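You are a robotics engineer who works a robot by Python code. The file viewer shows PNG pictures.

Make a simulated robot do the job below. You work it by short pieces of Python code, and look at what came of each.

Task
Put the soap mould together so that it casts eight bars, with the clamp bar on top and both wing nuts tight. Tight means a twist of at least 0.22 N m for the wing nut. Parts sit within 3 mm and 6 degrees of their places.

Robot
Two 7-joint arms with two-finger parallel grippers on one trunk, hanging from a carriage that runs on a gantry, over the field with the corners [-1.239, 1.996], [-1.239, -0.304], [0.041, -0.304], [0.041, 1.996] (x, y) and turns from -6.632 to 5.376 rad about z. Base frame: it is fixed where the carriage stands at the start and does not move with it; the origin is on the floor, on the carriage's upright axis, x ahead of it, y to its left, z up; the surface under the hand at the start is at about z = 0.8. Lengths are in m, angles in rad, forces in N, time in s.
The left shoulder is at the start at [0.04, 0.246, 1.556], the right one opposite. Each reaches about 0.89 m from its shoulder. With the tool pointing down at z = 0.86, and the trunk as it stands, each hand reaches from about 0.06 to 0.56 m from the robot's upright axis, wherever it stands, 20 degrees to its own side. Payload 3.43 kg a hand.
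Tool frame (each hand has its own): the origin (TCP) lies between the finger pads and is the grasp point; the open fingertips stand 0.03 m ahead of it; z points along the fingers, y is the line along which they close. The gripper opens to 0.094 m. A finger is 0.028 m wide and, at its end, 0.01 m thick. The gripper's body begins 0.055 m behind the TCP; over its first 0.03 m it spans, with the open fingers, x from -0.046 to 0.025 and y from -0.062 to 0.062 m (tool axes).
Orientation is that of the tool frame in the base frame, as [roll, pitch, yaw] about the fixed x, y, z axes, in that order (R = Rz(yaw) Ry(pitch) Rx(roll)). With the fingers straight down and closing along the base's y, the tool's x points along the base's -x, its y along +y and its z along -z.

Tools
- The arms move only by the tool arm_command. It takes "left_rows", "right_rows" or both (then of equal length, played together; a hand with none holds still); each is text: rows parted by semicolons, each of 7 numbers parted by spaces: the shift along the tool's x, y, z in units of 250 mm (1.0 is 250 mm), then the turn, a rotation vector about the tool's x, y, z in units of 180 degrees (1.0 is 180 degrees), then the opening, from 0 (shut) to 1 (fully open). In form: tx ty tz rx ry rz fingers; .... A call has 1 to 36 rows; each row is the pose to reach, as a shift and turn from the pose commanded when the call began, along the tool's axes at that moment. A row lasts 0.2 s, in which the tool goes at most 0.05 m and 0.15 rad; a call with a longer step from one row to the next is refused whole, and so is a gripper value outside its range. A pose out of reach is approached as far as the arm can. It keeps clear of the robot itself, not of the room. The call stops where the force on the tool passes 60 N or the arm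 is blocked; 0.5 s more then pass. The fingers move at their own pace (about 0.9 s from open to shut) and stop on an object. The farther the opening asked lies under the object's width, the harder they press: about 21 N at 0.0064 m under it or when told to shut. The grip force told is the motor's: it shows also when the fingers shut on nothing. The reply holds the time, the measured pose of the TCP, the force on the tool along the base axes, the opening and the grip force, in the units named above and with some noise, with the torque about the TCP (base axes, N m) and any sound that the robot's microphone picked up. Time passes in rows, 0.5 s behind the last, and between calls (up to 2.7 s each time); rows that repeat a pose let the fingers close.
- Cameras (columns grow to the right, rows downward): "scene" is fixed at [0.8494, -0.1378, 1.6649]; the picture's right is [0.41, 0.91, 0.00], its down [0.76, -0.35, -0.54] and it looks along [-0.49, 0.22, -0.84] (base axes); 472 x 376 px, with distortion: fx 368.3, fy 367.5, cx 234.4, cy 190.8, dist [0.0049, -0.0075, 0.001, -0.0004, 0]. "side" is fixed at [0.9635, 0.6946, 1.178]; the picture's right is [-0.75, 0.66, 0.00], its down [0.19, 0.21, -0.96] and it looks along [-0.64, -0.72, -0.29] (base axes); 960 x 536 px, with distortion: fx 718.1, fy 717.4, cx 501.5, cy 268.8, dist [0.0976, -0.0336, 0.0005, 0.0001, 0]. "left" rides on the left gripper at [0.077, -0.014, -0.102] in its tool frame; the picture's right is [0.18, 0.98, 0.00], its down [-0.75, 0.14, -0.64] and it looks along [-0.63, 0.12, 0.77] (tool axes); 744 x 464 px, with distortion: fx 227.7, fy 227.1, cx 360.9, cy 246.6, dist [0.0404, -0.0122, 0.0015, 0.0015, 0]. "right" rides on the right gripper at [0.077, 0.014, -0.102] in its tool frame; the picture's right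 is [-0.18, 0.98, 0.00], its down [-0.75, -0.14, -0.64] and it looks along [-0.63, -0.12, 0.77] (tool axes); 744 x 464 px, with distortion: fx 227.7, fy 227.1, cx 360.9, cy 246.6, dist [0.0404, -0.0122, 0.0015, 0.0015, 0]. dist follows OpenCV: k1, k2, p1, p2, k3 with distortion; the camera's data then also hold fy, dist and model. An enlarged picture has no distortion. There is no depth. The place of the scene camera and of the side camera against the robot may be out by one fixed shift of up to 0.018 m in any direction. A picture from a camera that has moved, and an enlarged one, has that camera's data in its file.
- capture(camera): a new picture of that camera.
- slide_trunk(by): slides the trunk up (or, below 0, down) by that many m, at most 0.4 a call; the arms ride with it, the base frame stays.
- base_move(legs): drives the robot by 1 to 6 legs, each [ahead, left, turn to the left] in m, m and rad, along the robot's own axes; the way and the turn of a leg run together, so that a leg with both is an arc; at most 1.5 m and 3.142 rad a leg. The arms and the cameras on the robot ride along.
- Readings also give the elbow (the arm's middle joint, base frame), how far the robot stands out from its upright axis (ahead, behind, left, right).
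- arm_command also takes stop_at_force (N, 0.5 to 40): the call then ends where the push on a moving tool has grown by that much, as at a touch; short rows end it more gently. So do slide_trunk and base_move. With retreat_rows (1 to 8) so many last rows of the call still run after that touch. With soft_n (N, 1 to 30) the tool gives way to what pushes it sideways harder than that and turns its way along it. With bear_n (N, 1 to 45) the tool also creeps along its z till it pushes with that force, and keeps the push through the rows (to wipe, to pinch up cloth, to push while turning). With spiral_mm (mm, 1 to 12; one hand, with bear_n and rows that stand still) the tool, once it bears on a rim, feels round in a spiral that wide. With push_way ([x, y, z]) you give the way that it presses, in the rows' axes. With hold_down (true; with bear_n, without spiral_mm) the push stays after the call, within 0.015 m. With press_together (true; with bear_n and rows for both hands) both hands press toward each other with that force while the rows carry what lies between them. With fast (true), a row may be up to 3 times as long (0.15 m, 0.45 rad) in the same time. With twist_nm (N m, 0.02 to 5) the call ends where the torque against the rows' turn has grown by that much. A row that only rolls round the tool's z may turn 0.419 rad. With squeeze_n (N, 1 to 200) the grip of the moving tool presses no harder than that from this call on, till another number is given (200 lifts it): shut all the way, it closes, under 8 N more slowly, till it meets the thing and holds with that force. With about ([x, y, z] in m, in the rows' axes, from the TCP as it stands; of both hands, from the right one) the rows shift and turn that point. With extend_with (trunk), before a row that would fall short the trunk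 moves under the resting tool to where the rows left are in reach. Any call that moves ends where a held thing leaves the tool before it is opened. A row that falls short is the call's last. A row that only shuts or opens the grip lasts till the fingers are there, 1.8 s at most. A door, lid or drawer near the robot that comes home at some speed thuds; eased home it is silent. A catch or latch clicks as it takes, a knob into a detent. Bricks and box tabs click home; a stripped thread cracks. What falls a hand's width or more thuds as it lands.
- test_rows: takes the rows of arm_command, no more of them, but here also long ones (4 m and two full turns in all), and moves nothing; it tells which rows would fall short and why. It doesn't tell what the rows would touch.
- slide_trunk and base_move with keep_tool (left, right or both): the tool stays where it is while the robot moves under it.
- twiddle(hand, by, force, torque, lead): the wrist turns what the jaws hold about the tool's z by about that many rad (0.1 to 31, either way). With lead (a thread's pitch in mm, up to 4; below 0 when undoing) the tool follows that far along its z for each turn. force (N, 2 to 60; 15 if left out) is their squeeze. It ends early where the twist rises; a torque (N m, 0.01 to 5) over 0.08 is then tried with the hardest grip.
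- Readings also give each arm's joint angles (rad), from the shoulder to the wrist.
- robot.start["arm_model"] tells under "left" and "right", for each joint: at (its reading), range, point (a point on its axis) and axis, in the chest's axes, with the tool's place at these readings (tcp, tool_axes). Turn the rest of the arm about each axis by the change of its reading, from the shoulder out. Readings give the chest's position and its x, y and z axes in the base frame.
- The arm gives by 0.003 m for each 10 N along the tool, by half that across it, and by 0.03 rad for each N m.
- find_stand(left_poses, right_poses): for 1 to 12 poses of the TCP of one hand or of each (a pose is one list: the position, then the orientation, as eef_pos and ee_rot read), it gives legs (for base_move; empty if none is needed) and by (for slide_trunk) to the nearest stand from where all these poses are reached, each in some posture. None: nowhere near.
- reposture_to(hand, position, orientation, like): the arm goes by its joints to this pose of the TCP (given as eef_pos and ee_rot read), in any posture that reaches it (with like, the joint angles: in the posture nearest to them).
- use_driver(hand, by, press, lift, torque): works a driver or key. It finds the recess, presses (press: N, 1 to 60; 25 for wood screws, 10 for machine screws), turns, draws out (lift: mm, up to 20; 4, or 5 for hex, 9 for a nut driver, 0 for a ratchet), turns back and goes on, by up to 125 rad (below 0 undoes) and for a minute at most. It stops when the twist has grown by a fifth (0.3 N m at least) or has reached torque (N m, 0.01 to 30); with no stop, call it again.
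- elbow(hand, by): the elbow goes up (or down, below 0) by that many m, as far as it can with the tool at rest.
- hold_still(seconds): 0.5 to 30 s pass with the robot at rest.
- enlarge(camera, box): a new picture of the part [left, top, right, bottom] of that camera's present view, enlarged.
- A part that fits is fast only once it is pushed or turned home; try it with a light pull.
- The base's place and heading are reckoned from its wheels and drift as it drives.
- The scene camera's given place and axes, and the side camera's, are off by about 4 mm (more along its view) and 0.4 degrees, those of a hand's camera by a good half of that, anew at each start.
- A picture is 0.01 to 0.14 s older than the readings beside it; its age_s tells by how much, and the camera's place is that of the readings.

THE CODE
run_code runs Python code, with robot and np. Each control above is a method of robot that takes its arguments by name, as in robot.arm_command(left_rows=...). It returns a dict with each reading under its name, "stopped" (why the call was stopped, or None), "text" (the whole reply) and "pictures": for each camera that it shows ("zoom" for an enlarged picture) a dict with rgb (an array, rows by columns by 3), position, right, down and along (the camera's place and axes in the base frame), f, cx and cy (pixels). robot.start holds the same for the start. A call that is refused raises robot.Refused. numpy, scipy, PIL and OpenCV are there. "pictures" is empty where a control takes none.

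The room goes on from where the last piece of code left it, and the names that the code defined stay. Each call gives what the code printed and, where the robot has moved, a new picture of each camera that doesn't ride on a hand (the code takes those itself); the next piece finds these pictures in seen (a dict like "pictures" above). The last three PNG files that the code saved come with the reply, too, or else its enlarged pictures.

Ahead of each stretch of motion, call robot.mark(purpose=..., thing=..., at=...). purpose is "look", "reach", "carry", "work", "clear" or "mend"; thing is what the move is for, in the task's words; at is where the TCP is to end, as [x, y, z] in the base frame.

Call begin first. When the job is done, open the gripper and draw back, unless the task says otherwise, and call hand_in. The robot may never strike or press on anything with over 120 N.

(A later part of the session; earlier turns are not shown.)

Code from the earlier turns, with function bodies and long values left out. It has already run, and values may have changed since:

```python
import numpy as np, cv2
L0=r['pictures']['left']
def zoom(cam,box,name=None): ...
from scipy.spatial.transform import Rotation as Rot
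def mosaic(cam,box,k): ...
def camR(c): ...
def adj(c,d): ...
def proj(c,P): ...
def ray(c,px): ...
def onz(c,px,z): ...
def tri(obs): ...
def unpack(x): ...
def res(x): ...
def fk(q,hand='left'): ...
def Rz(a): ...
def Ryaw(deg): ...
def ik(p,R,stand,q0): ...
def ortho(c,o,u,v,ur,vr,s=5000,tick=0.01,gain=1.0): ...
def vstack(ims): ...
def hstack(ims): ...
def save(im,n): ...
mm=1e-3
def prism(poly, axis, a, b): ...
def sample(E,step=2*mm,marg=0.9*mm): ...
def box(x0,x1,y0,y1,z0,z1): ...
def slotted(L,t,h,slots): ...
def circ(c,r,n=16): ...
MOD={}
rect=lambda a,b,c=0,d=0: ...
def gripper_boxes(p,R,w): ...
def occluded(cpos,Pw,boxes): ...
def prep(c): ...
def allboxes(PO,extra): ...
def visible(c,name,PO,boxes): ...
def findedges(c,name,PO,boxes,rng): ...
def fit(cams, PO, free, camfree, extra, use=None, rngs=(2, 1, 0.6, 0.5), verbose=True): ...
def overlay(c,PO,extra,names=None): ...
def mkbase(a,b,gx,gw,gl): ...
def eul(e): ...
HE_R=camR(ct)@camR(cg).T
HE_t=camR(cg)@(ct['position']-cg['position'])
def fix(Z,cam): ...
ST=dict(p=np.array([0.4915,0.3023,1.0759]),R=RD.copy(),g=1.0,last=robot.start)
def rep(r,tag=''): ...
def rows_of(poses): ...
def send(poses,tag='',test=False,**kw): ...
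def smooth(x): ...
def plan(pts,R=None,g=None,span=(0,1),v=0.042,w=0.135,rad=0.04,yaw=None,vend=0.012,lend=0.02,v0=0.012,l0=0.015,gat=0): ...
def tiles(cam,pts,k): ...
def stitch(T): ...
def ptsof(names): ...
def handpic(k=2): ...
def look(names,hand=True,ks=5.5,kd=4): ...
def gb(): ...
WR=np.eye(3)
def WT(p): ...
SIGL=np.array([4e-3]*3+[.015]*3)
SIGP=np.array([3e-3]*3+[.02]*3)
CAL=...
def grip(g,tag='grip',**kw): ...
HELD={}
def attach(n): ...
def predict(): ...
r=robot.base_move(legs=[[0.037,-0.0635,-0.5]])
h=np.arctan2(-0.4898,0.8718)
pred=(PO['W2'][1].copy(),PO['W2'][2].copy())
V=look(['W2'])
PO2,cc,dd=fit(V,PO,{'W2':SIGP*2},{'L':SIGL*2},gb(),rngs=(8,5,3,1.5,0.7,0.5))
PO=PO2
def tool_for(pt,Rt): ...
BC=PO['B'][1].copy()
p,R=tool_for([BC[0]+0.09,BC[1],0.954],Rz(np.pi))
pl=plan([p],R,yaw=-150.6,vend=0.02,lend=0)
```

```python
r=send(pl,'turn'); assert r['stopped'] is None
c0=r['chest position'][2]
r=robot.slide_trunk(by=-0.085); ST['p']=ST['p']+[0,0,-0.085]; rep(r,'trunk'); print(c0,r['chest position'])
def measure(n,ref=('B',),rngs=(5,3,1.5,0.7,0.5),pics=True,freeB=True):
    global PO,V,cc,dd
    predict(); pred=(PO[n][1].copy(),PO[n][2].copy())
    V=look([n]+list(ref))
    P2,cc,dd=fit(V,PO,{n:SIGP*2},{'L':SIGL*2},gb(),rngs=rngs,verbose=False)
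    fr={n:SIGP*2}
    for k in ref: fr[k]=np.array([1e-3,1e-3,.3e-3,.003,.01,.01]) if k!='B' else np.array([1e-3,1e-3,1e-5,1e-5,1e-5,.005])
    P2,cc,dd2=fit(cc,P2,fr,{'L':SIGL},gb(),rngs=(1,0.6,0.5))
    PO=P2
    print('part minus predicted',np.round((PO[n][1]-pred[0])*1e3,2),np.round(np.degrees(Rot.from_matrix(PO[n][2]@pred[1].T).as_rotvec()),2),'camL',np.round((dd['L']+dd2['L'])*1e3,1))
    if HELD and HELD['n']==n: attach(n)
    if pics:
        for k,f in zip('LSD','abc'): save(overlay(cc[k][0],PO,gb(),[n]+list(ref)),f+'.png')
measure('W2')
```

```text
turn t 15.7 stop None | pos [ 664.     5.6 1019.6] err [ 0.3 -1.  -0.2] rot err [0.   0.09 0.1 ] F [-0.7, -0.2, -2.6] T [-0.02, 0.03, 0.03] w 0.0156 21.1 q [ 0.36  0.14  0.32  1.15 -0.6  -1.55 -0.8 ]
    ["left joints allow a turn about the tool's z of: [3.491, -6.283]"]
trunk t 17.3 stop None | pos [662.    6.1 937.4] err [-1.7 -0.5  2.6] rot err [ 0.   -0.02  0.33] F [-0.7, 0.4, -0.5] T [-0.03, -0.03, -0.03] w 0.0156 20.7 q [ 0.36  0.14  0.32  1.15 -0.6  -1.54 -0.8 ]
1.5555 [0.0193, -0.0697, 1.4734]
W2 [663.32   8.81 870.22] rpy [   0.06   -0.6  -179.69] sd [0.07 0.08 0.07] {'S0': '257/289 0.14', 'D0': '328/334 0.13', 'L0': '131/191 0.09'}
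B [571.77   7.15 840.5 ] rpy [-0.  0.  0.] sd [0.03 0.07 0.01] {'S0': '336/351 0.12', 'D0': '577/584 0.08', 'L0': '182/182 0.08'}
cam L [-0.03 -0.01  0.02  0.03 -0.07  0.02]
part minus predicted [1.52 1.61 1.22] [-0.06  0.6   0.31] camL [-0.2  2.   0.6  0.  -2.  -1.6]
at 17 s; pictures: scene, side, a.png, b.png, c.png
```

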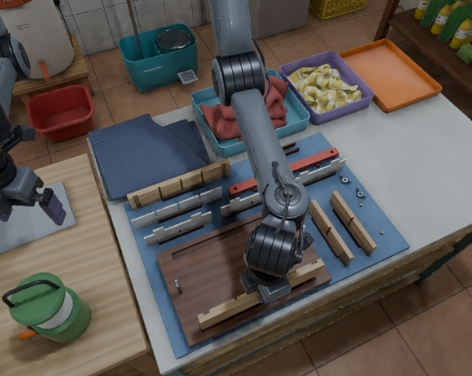

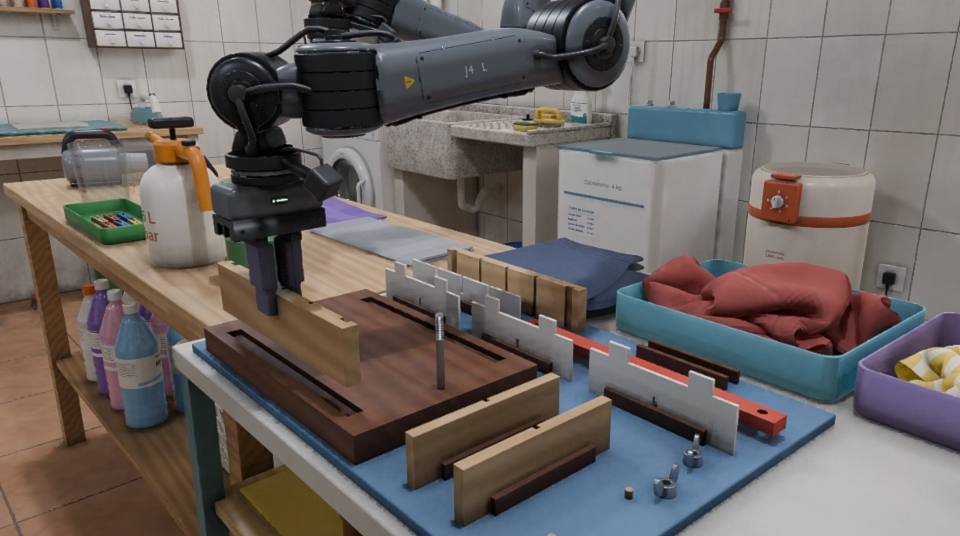

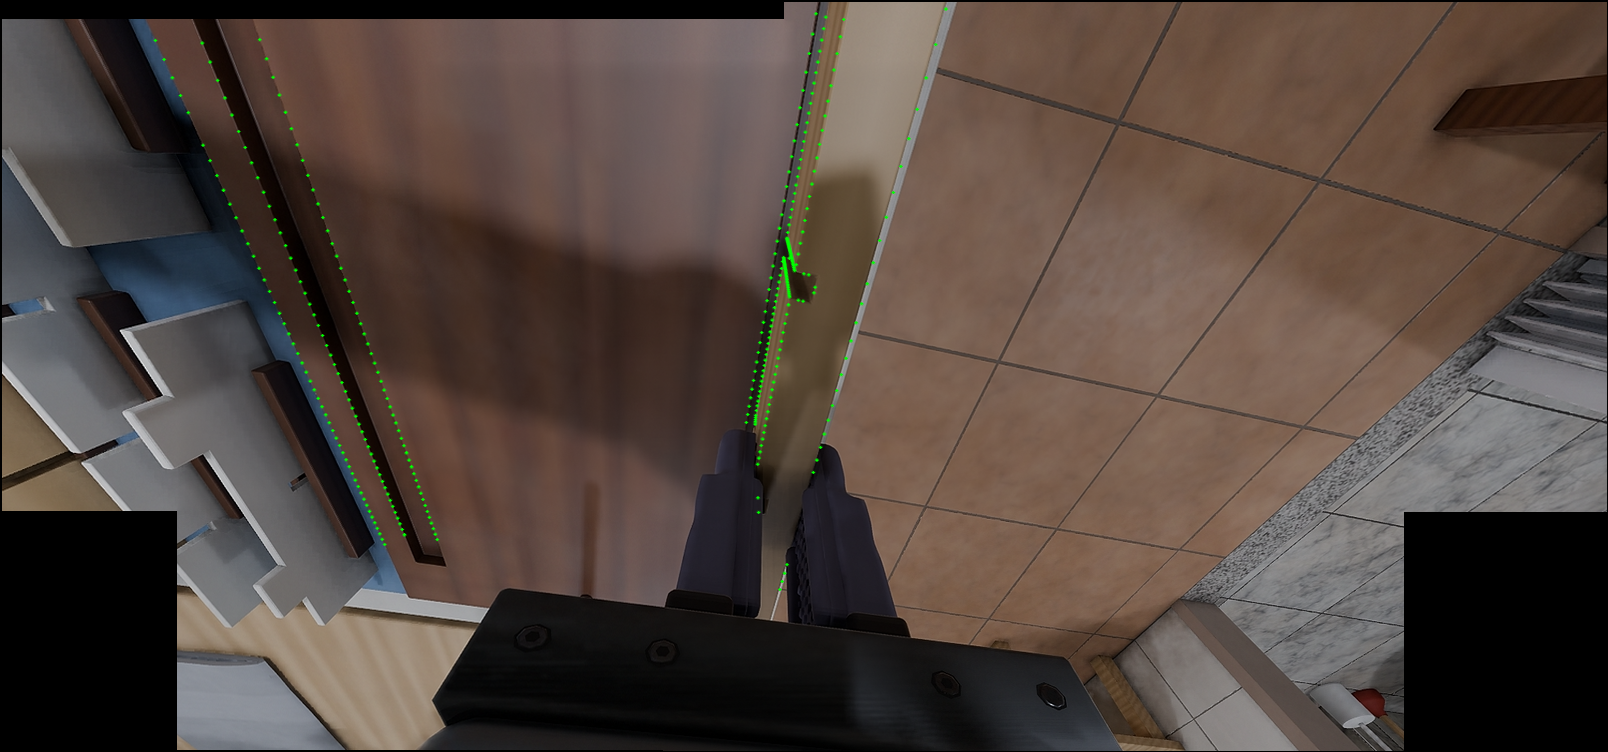

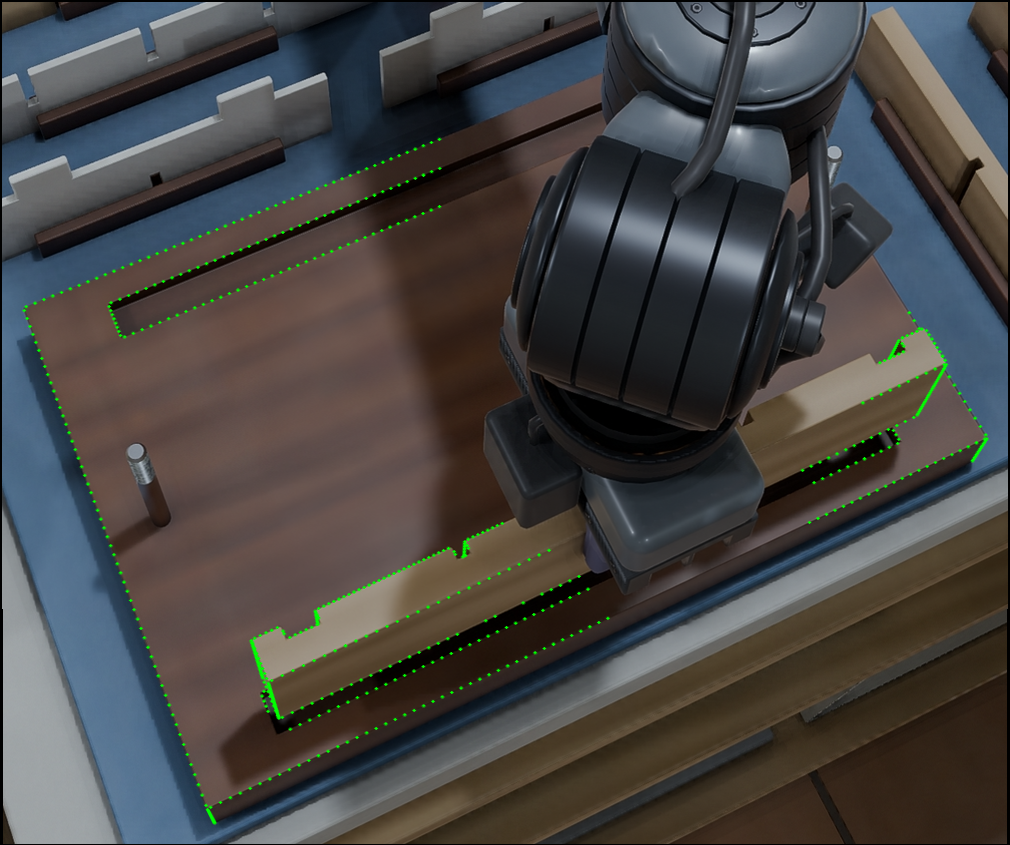

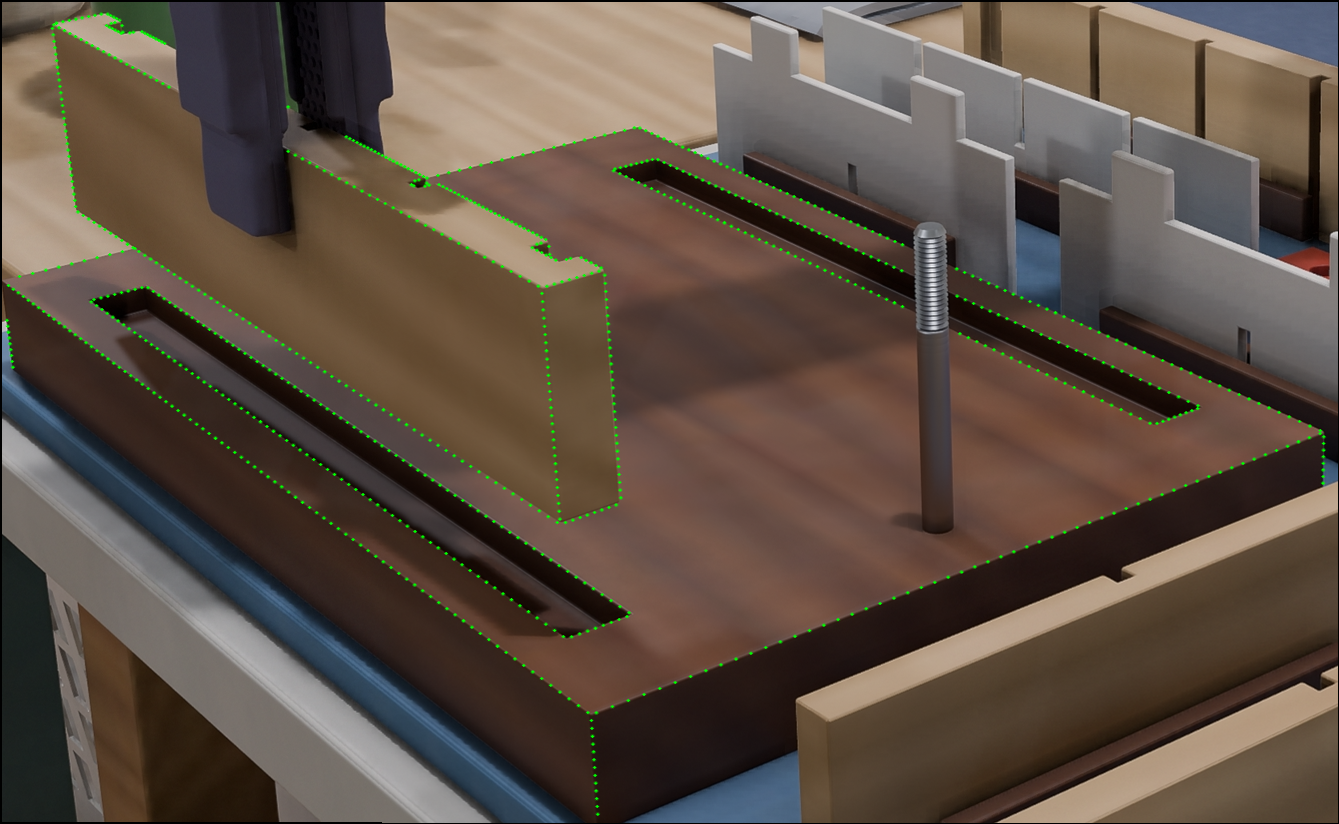

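```python
tgt=np.array([BC[0]+0.09,BC[1],0.8405]); Rt=Rz(np.pi)
p,R=tool_for(tgt+[0,0,0.004],Rt)
r=send(plan([p+[0,0,0.010],p],R,span=(0,0.008),vend=0.005,lend=0.005,rad=0.005),'lower')
measure('W2',pics=False)
```

```text
lower t 18.6 stop None | pos [660.7   2.1 910.9] err [-0.8 -2.8  1.8] rot err [0.23 0.18 0.01] F [0.2, -0.2, -2.7] T [-0.01, 0.03, 0.01] w 0.0156 20.8 q [ 0.35  0.18  0.25  1.08 -0.56 -1.45 -0.79]
    ["left joints allow a turn about the tool's z of: [4.189, -6.283]"]
W2 [660.81   6.17 843.86] rpy [ -0.22  -0.1  179.75] sd [0.07 0.1  0.07] {'S0': '223/245 0.15', 'D0': '328/333 0.10', 'L0': '132/182 0.10'}
B [571.78   7.19 840.5 ] rpy [-0.  0. -0.] sd [0.03 0.07 0.01] {'S0': '346/374 0.12', 'D0': '501/502 0.09', 'L0': '195/195 0.09'}
cam L [-0.02  0.02  0.01 -0.08 -0.1   0.02]
part minus predicted [-0.99 -1.03 -0.64] [ 0.22  0.1  -0.25] camL [-0.7  1.5 -0.   1.4 -0.6 -0.6]
at 19 s; pictures: scene, side, 154_zoom.png, 155_zoom.png, 156_zoom.png
```

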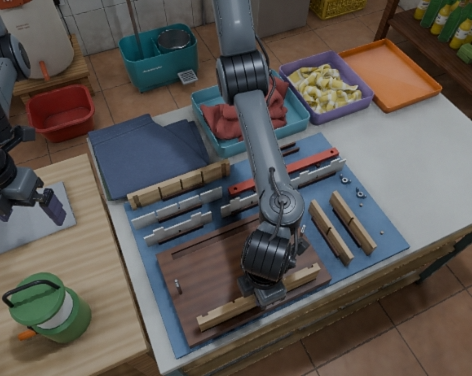

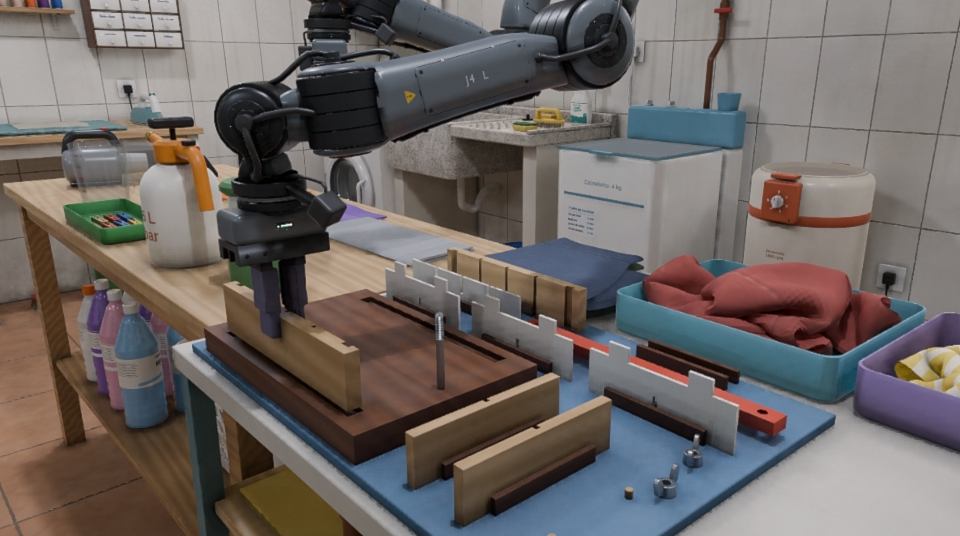

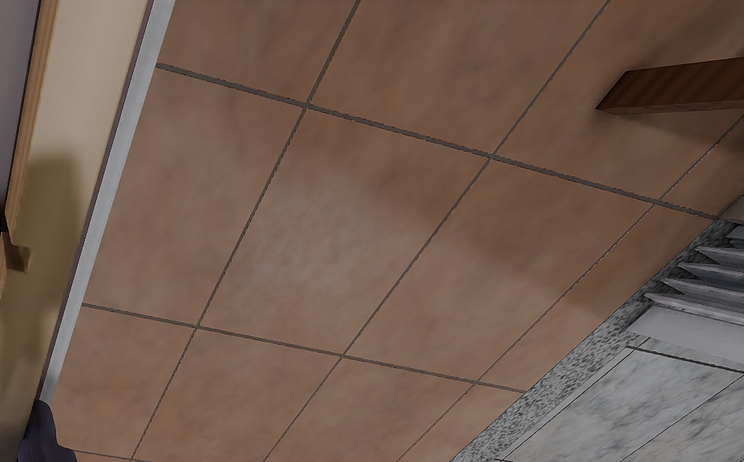

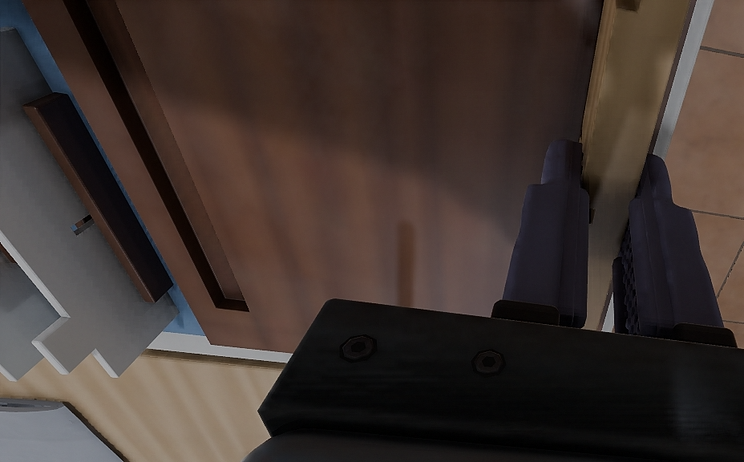

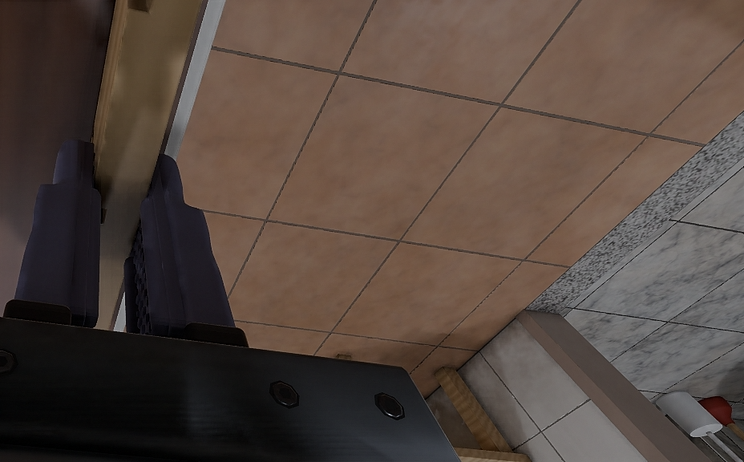

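```python
def small(n,ref,w=900):
    ims=[]
    for k in 'SD':
        im=overlay(cc[k][0],PO,gb(),[n]); s=600/im.shape[0]; ims.append(cv2.resize(im,None,fx=s,fy=s,interpolation=cv2.INTER_AREA))
    save(hstack(ims),'a.png')
def line(p,R,n,g=None):
    rv=Rot.from_matrix(R@ST['R'].T).as_rotvec(); g=ST['g'] if g is None else g
    return [(ST['p']+(p-ST['p'])*k/n,rv*k/n,g) for k in range(1,n+1)]
def ends(n,tgt,Rt):
    m,t,R=PO[n]; L=MOD[m]['L']/2
    print('   end errors mm',[np.round((t+R@[0,s*L,0]-(tgt+Rt@[0,s*L,0]))*1e3,2).tolist() for s in(-1,1)])
p,R=tool_for(tgt+[0,0,0.002],Rt)
r=send(line(p,R,1),'trim')
measure('W2',pics=False,rngs=(2,1,0.6)); small('W2',[]); ends('W2',tgt,Rt)
```

```text
trim t 19.2 stop None | pos [660.7   5.6 908.8] err [-1.7 -0.6  1. ] rot err [-0.29 -0.08 -0.13] F [-0.2, 0.4, -1.4] T [0.01, 0.01, 0.02] w 0.0156 20.9 q [ 0.35  0.18  0.26  1.08 -0.57 -1.43 -0.8 ]
    ["left joints allow a turn about the tool's z of: [4.189, -6.283]"]
W2 [662.47   7.82 841.71] rpy [  0.48   0.37 179.79] sd [0.14 0.08 0.08] {'S0': '224/224 0.17', 'D0': '258/258 0.09', 'L0': '59/95 0.32'}
B [571.8    7.16 840.5 ] rpy [-0.  0. -0.] sd [0.04 0.07 0.01] {'S0': '322/337 0.14', 'D0': '495/495 0.10', 'L0': '195/197 0.11'}
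cam L [-1.8   0.32  0.98 -2.69 -8.78 -0.38]
part minus predicted [ 0.67  0.62 -0.79] [-0.48 -0.37 -0.21] camL [-0.9  2.3  0.1 -1.8 -0.1  5.1]
   end errors mm [[1.2, 0.62, 0.04], [0.15, 0.63, 2.38]]
at 19 s; pictures: scene, side, a.png
```

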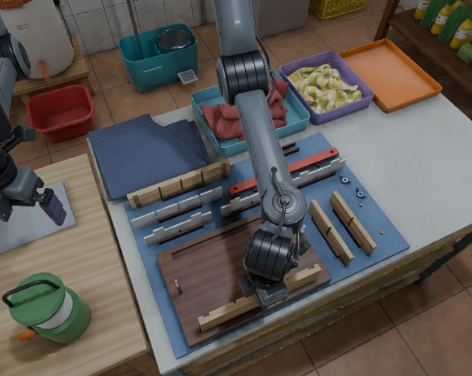

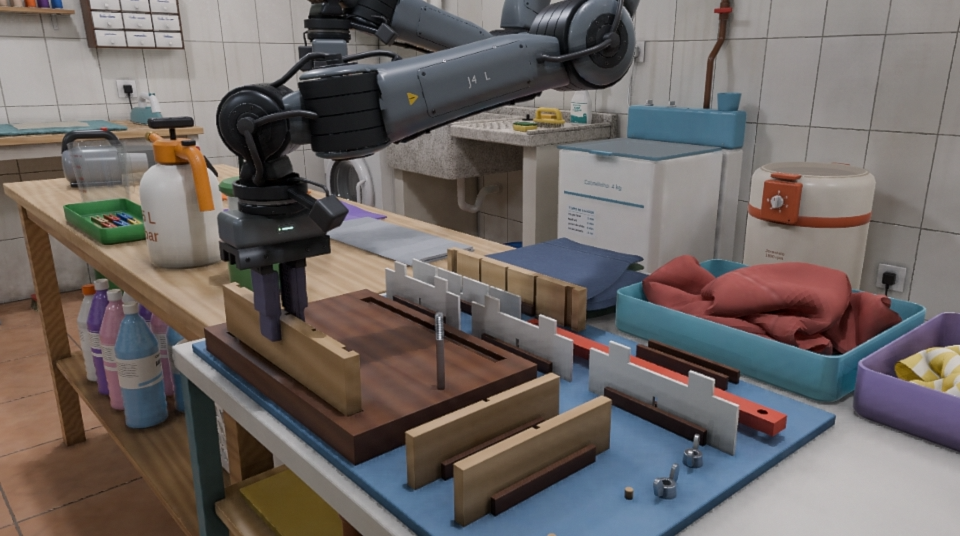

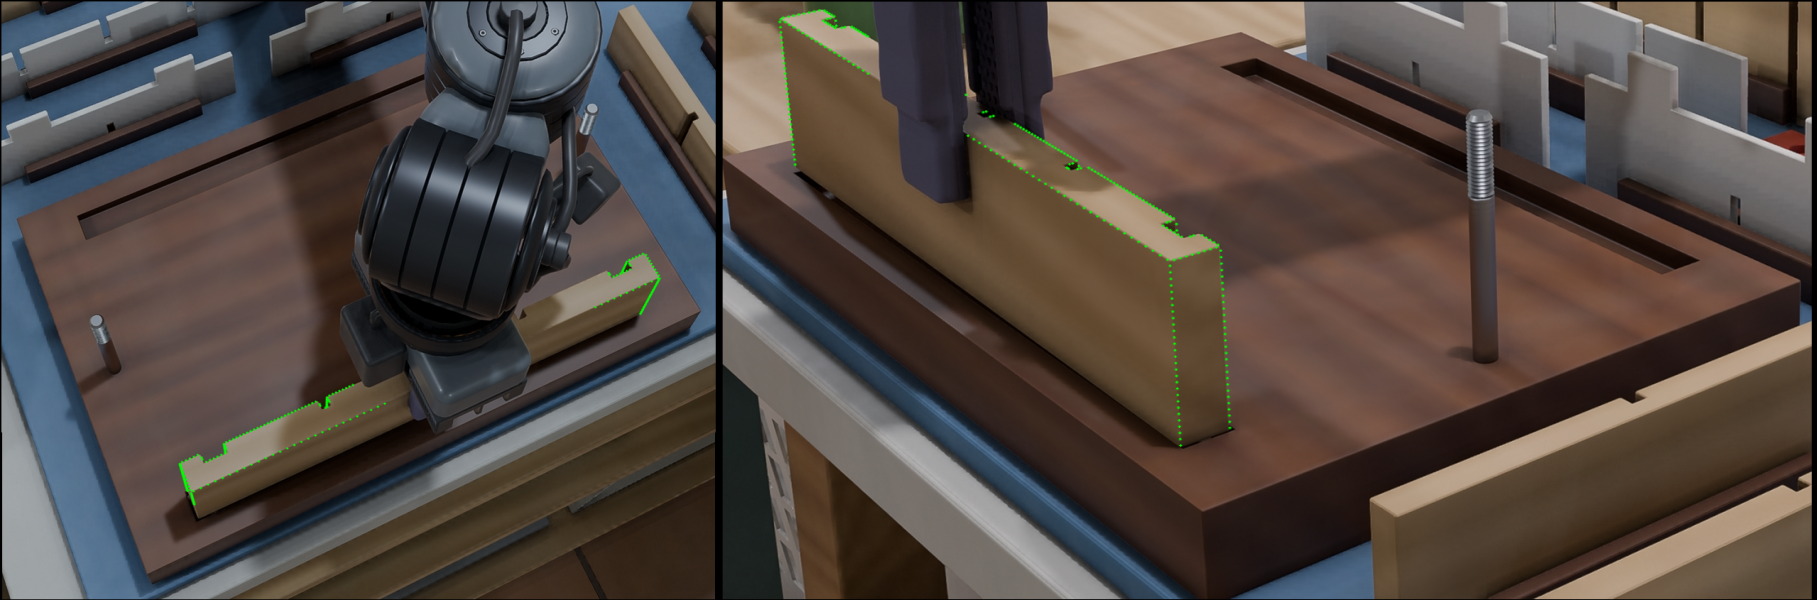

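```python
measure('W2',pics=False,rngs=(5,3,1.5,0.7)); ends('W2',tgt,Rt)
save(overlay(cc['L'][0],PO,gb(),['W2','B'])[:,300:1300],'a.png')
```

```text
W2 [662.52   7.91 841.82] rpy [  0.46   0.29 179.76] sd [0.13 0.08 0.08] {'S0': '223/224 0.14', 'D0': '258/258 0.08', 'L0': '81/108 0.17'}
B [571.77   7.16 840.5 ] rpy [-0.  0. -0.] sd [0.04 0.07 0.01] {'S0': '323/338 0.12', 'D0': '497/498 0.10', 'L0': '196/196 0.08'}
cam L [-0.08 -0.04  0.02  0.03 -0.25 -0.1 ]
part minus predicted [0.05 0.08 0.11] [ 0.02  0.08 -0.03] camL [-1.2  2.3 -1.  -0.3  1.8  1.3]
   end errors mm [[1.31, 0.7, 0.19], [0.13, 0.71, 2.45]]
at 19 s; pictures: a.png
```

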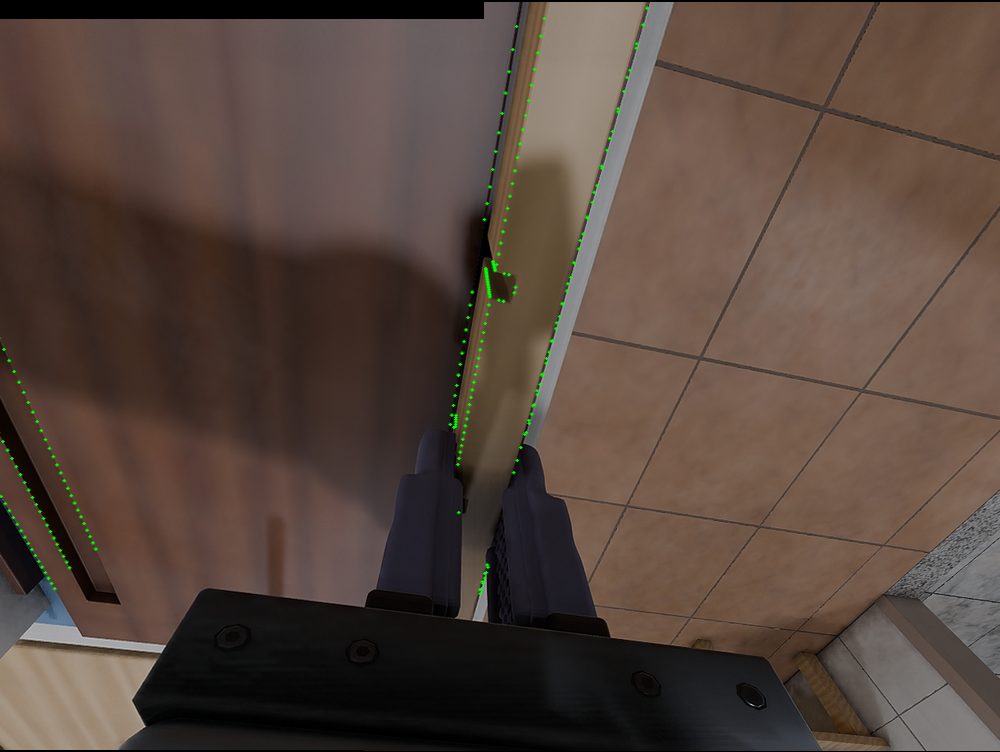

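```python
def rel(dp,drv=(0,0,0),n=1,about=None,g=None):
    Rr=Rot.from_rotvec(np.radians(drv)).as_matrix(); c=ST['p'] if about is None else np.array(about)
    return line(c+Rr@(ST['p']-c)+np.array(dp)*mm,Rr@ST['R'],n,g)
r=send(rel((-0.7,-0.7,-0.6),(0,0,0.2),n=2,about=PO['W2'][1]),'trim')
measure('W2',pics=False,rngs=(4,2,1,0.6)); small('W2',[]); ends('W2',tgt,Rt)
```

```text
trim t 19.8 stop None | pos [660.2   4.9 907.7] err [-1.5 -0.6  0.5] rot err [-0.35 -0.08  0.07] F [0.4, -0.3, -1.7] T [0.04, -0.01, 0.04] w 0.0156 21.5 q [ 0.35  0.17  0.26  1.08 -0.56 -1.43 -0.8 ]
    ["left joints allow a turn about the tool's z of: [4.189, -6.283]"]
W2 [661.84   6.57 841.29] rpy [   0.46    0.41 -179.78] sd [0.14 0.08 0.08] {'S0': '230/240 0.15', 'D0': '258/260 0.08', 'L0': '78/110 0.18'}
B [571.77   7.17 840.5 ] rpy [-0.  0. -0.] sd [0.04 0.07 0.01] {'S0': '332/347 0.12', 'D0': '505/505 0.10', 'L0': '198/198 0.09'}
cam L [-0.01  0.01 -0.   -0.05 -0.08  0.02]
part minus predicted [ 0.02 -0.63  0.07] [ 0.   -0.11  0.26] camL [-0.2  2.3 -0.2  0.1  0.2 -0.5]
   end errors mm [[-0.48, -0.63, -0.34], [0.57, -0.62, 1.91]]
at 20 s; pictures: scene, side, a.png
```

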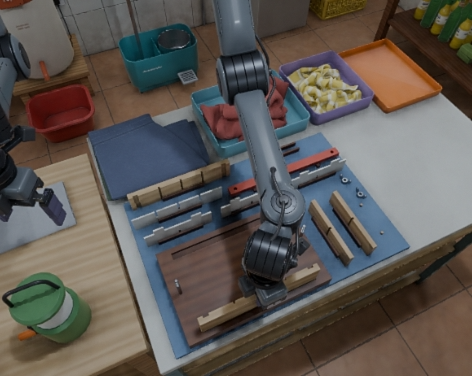

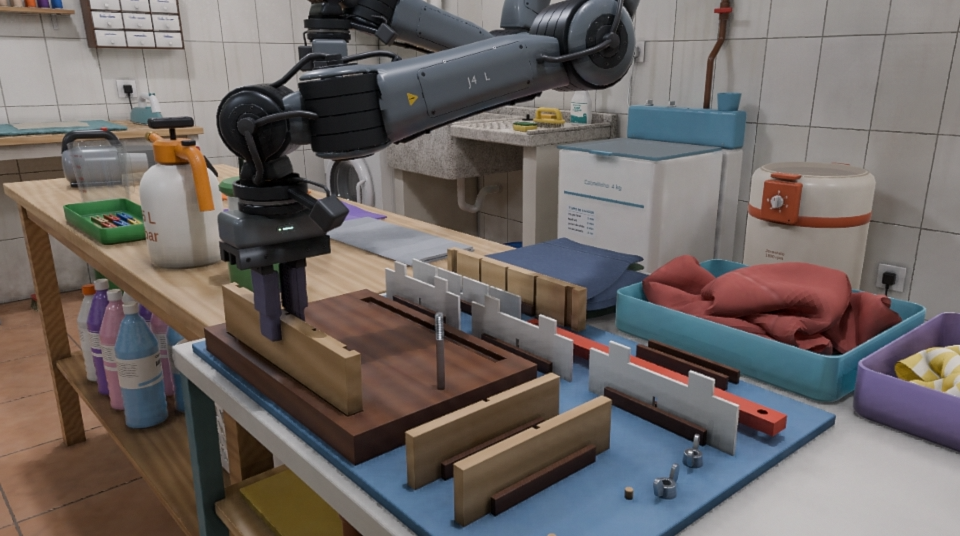

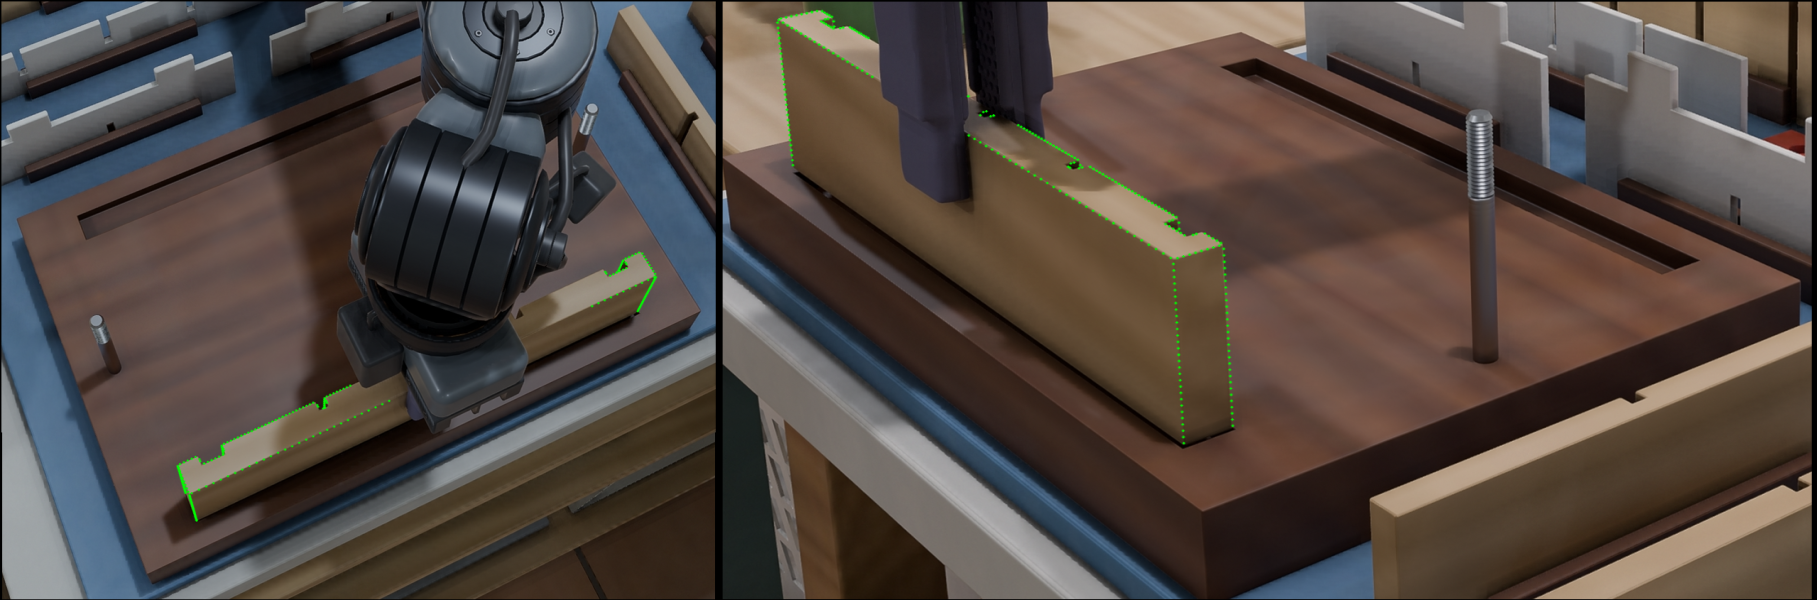

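```python
def sync(r):
    # after a stop the commanded pose is where the hand stands
    if r['stopped']:
        ST['p']=np.array(r['left_eef_pos'])-ST.get('off',np.zeros(3)); print('   synced',np.round(ST['p']*1e3,1))
ST['off']=np.array(r['left_eef_pos'])-ST['p']
pl=rel((-0.1,0.35,-1.2),(0,0,-0.08),n=1,about=PO['W2'][1])
p1,rv,g=pl[-1]
pl+=[(p1-[0,0,z*mm],rv,g) for z in (1.5,3,5,7,8.5,9.5)]
r=send(pl,'insert',stop_at_force=8); print(r['text'][:300]); sync(r)
measure('W2',pics=False,rngs=(6,4,2,1,0.6)); small('W2',[]); ends('W2',tgt,Rt)
```

```text
insert t 22.1 stop stopped in row 7 (left hand): the force on the tool changed by as much as was asked; the commanded pose now lies on the row's line, as far along as the tool got | pos [661.7   6.3 899.8] err [0.1 0.4 3.3] rot err [-0.24  0.09 -0.02] F [-1.0, -1.2, -1.2] T [-0.12, 0.1, -0.04] w 0.0156 21.1 q [ 0.36  0.18  0.24  1.04 -0.56 -1.4  -0.8 ]
    ["left joints allow a turn about the tool's z of: [4.189, -6.283]", "stopped in row 7 (left hand): the force on the tool changed by as much as was asked; the commanded pose now lies on the row's line, as far along as the tool got"]
time: 22.1
left_eef_pos: [0.6617, 0.0063, 0.8998]
left_ee_rot: [3.139, 0.006, 1.573]
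left_ft_force: [-1.0, -1.2, -1.2]
left_wrist_torque: [-0.12, 0.1, -0.04]
left_grip_width: 0.0156
left_grasp_force: 21.1
left_joint angles: [0.36, 0.185, 0.241, 1.037, -0.555, -1.405, -0.799]
left_elbow: [0.3357, 0.1
   synced [663.2   6.9 899.3]
W2 [662.11   7.46 832.83] rpy [  0.11  -0.26 179.98] sd [0.11 0.1  0.08] {'S0': '181/207 0.15', 'D0': '242/243 0.09', 'L0': '119/146 0.18'}
B [571.79   7.2  840.5 ] rpy [-0.  0. -0.] sd [0.03 0.07 0.01] {'S0': '358/386 0.12', 'D0': '503/504 0.09', 'L0': '183/183 0.09'}
cam L [-0.13  0.01  0.07 -0.18 -0.7  -0.07]
part minus predicted [-1.23 -0.51 -0.55] [ 0.35  0.67 -0.16] camL [ 0.2  1.6  0.2 -0.1  0.3 -1.3]
   end errors mm [[0.36, 0.26, -7.94], [0.26, 0.26, -7.39]]
at 22 s; pictures: scene, side, a.png
```

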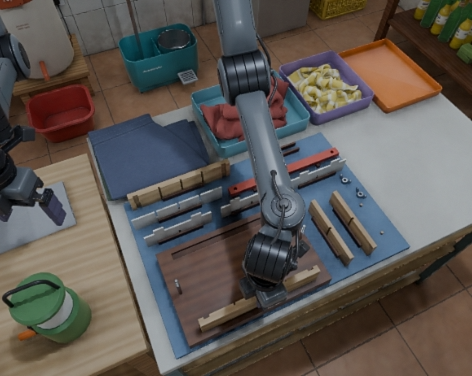

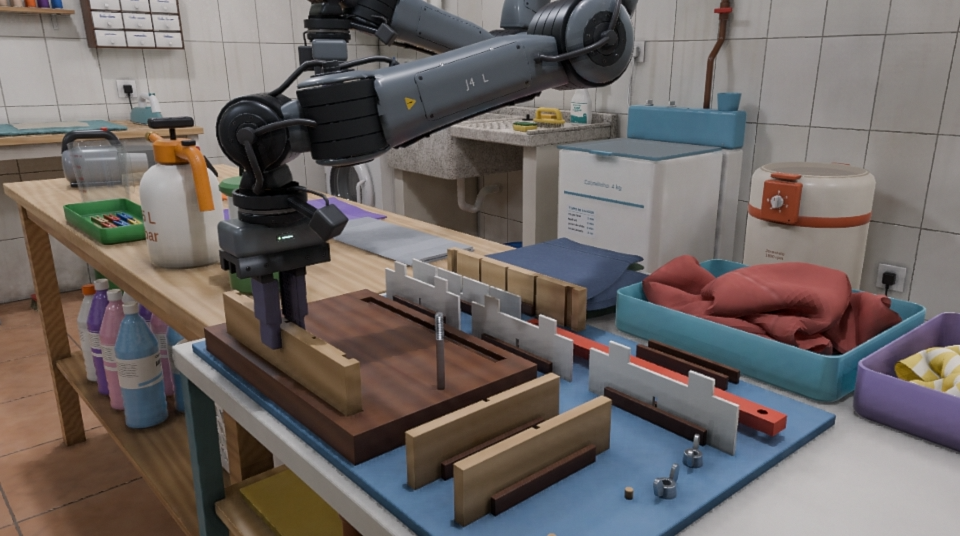

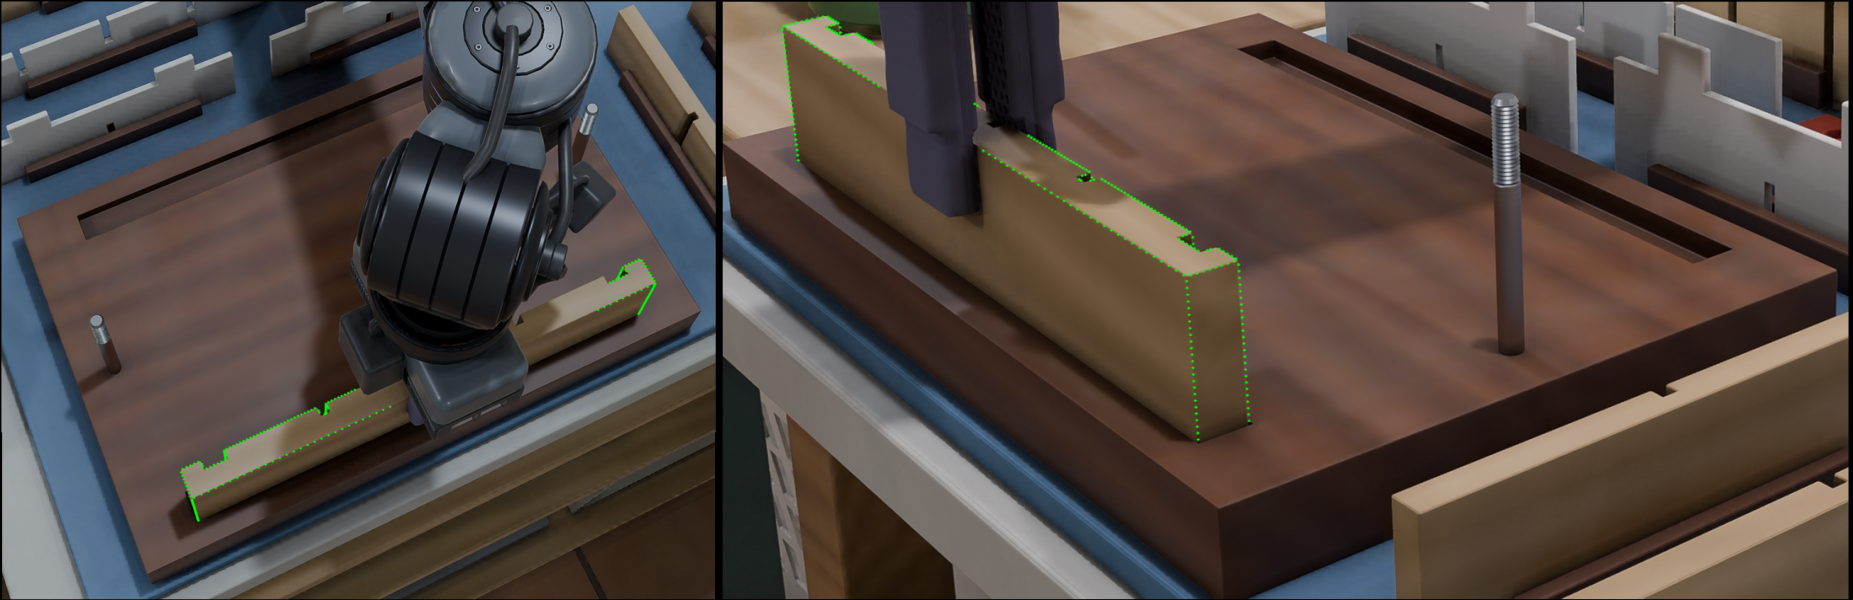

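```python
ST['p'][:2]=pl[-1][0][:2]
# nominal camera in tool frame (from the start picture)
Rct0=camR(L0)@eul(robot.start['left_ee_rot'])     # rows: camera axes in tool frame
tct0=np.array([0.077,-0.014,-0.102])
print(Rct0, eul(robot.start['left_ee_rot']).T@(L0['position']-np.array(robot.start['left_eef_pos'])))
Rct=HE_R@Rct0; tct=tct0+Rct0.T@HE_t
def tool_from_cam(c):
    R=camR(c).T@Rct; return c['position']-R@tct,R
def inhand(n):
    p,R=tool_from_cam(cc['L'][0]); m,t,Rp=PO[n]
    top=t+Rp@[0,0,MOD[m]['h']]
    print('   tool by camera',np.round(p*1e3,1),'minus cmd',np.round((p-ST['p'])*1e3,1),np.round(np.degrees(Rot.from_matrix(R@ST['R'].T).as_rotvec()),2),'| part top in tool',np.round(R.T@(top-p)*1e3,2),'normal in tool',np.round(R.T@Rp[:,0],4),'up',np.round(R.T@Rp[:,2],4))
    return p,R
inhand('W2')
p,R=tool_from_cam(dict(position=CAL[0]['cam'],right=CAL[0]['R'][0],down=CAL[0]['R'][1],along=CAL[0]['R'][2])); print(p,CAL[0]['pm'])
```

```text
[[ 0.1838  0.983  -0.0003]
 [-0.7542  0.1408 -0.6413]
 [-0.6303  0.1181  0.7673]] [ 0.0772 -0.0144 -0.103 ]
   tool by camera [660.7   7.5 900.1] minus cmd [-0.9  1.6  0.8] [-0.23  0.21 -0.13] | part top in tool [0.18 1.66 9.23] normal in tool [ 0.0006 -1.     -0.0051] up [-0.0039  0.0051 -1.    ]
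[0.296  0.2579 0.8705] [0.2934 0.2578 0.869 ]
at 22 s; pictures: none, as the robot has not moved
```

```python
dR=Rot.from_rotvec([0.005,0,0]).as_matrix()   # new tool axes in old tool axes
print(dR.T@np.array([0.0006,-1,-0.0051]))
tct=dR.T@(tct-np.array([0,0.00165,0])); Rct=Rct@dR
HE_R=Rct@Rct0.T; HE_t=Rct0@(tct-tct0)
inhand('W2')
HELD.clear()
def release(g,n=3): return [(ST['p'].copy(),np.zeros(3),g)]*n
g32=0.034/0.094
pw=PO['W1'][1]+[0,-0.001,0.058+0.0085]
p0=ST['p'].copy()
robot.mark(purpose='clear',thing='long wall of the soap mould',at=(p0+[0,0,0.05]).tolist())
r=send(release(g32,1),'open'); 
assert r['left_grip_width']>0.02
robot.mark(purpose='reach',thing='second long wall of the soap mould',at=pw.tolist())
pl=plan([p0+[0,0,0.07],[pw[0],pw[1],0.965],pw],Ryaw(-90),g32,span=(0.03,0.06))
r=send(pl,'reach W1')
def check(n):
    global cc,dd,PO,V
    V=look([n]); 
    PO,cc,dd=fit(V,PO,{n:SIGP/3},{'L':SIGL},gb(),rngs=(4,2,1,0.6)); small(n,[]); return inhand(n)
pt,Rtool=check('W1')
```

```text
[ 0.0006 -1.     -0.0001]
   tool by camera [662.4   7.5 900.1] minus cmd [0.8 1.6 0.8] [-0.23  0.5  -0.13] | part top in tool [0.18 0.05 9.23] normal in tool [ 0.0006 -1.     -0.0001] up [-0.0039  0.0001 -1.    ]
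open t 22.9 stop None | pos [661.8   6.1 899.5] err [0.2 0.2 0.2] rot err [-0.24  0.09 -0.02] F [0.6, 1.5, 0.3] T [0.03, -0.01, -0.02] w 0.0335 0.1 q [ 0.36  0.19  0.24  1.03 -0.56 -1.4  -0.8 ]
    ["left joints allow a turn about the tool's z of: [4.189, -6.283]"]
reach W1 t 26.4 stop None | pos [292.6 -45.  877.7] err [-2.  -1.3  0.9] rot err [-0.23 -0.15  0.13] F [-0.1, 0.1, -1.0] T [0.0, -0.01, 0.0] w 0.0335 0.1 q [-0.4   0.31 -0.37  1.89 -0.62 -1.36  0.02]
    ["left joints allow a turn about the tool's z of: [4.887, -3.665]"]
W1 [294.51 -42.78 810.27] rpy [ 0.01  0.11 -0.  ] sd [0.13 0.05 0.06] {'S0': '449/449 0.09', 'D0': '454/457 0.08', 'L0': '128/129 0.17'}
cam L [ 1.55  2.34 -0.5  -0.77  5.84 -0.48]
   tool by camera [293.8 -42.2 878.5] minus cmd [-0.8  1.5  1.7] [-0.34  0.28  0.06] | part top in tool [-0.49  0.84 10.2 ] normal in tool [-0.0011  1.     -0.003 ] up [-0.0061 -0.003  -1.    ]
at 26 s; pictures: scene, side
```

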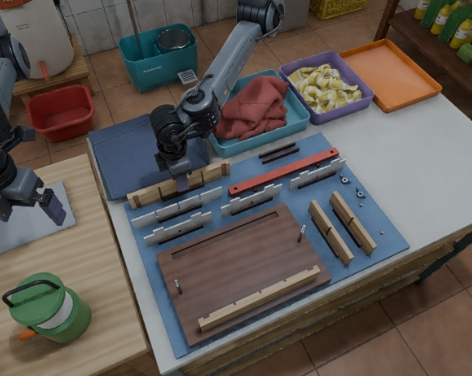

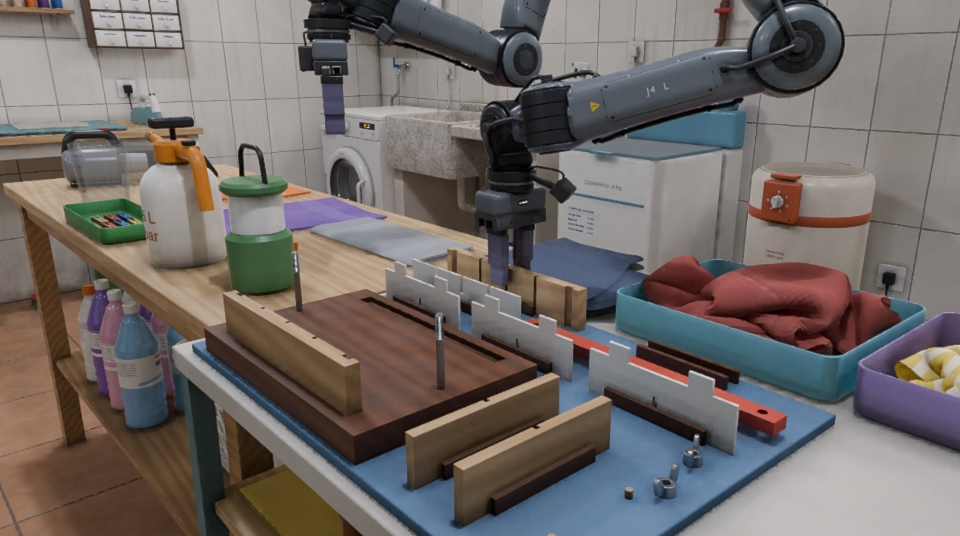

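```python
r=send(rel((0.4,0,0),g=0),'grip'); assert 0.013<r['left_grip_width']<0.0175
attach('W1')
tgt=np.array([BC[0]-0.09,BC[1],0.8405]); Rt=np.eye(3)
p,R=tool_for(tgt+[0,0,0.012],Rt); p0=ST['p'].copy()
robot.mark(purpose='carry',thing='second long wall of the soap mould',at=(p-[0,0,0.02]).tolist())
pl=plan([[p0[0],p0[1],0.98],[p[0],p[1],0.98],p],R,span=(0.05,0.04),rad=0.03,v0=0.01,l0=0.018,vend=0.008,lend=0.012)
r=send(pl,'carry'); assert r['stopped'] is None
measure('W1',pics=False); ends('W1',tgt,Rt); small('W1',[])
```

```text
grip t 27.1 stop None | pos [292.9 -45.  877.7] err [-2.1 -1.3  0.9] rot err [-0.23 -0.15  0.13] F [0.7, 0.1, 0.5] T [0.01, 0.04, 0.03] w 0.0158 21.3 q [-0.4   0.31 -0.37  1.89 -0.62 -1.36  0.02]
    ["left joints allow a turn about the tool's z of: [4.887, -3.665]"]
carry t 30.3 stop None | pos [481.3   4.6 919.3] err [-0.9 -1.7  0.3] rot err [-0.22 -0.04  0.12] F [0.1, 0.2, -1.5] T [0.0, 0.02, -0.02] w 0.0157 20.8 q [-0.14 -0.06  0.29  1.75 -0.62 -1.59 -0.73]
    ["left joints allow a turn about the tool's z of: [2.967, -5.236]"]
W1 [482.16   6.82 852.33] rpy [ 0.04 -0.09  0.04] sd [0.06 0.04 0.05] {'S0': '543/543 0.08', 'D0': '659/667 0.09', 'L0': '113/113 0.12'}
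B [571.77   7.26 840.5 ] rpy [-0.    0.   -0.01] sd [0.03 0.06 0.01] {'S0': '380/395 0.06', 'D0': '444/445 0.07', 'L0': '118/118 0.26'}
cam L [ 0.   -0.    0.    0.02  0.02  0.  ]
part minus predicted [ 0.36 -0.38 -0.17] [ 0.04 -0.09  0.04] camL [ 2.7  2.8  0.6 -1.   5.  -1. ]
   end errors mm [[0.46, -0.38, 11.74], [0.26, -0.38, 11.92]]
at 30 s; pictures: scene, side, a.png
```

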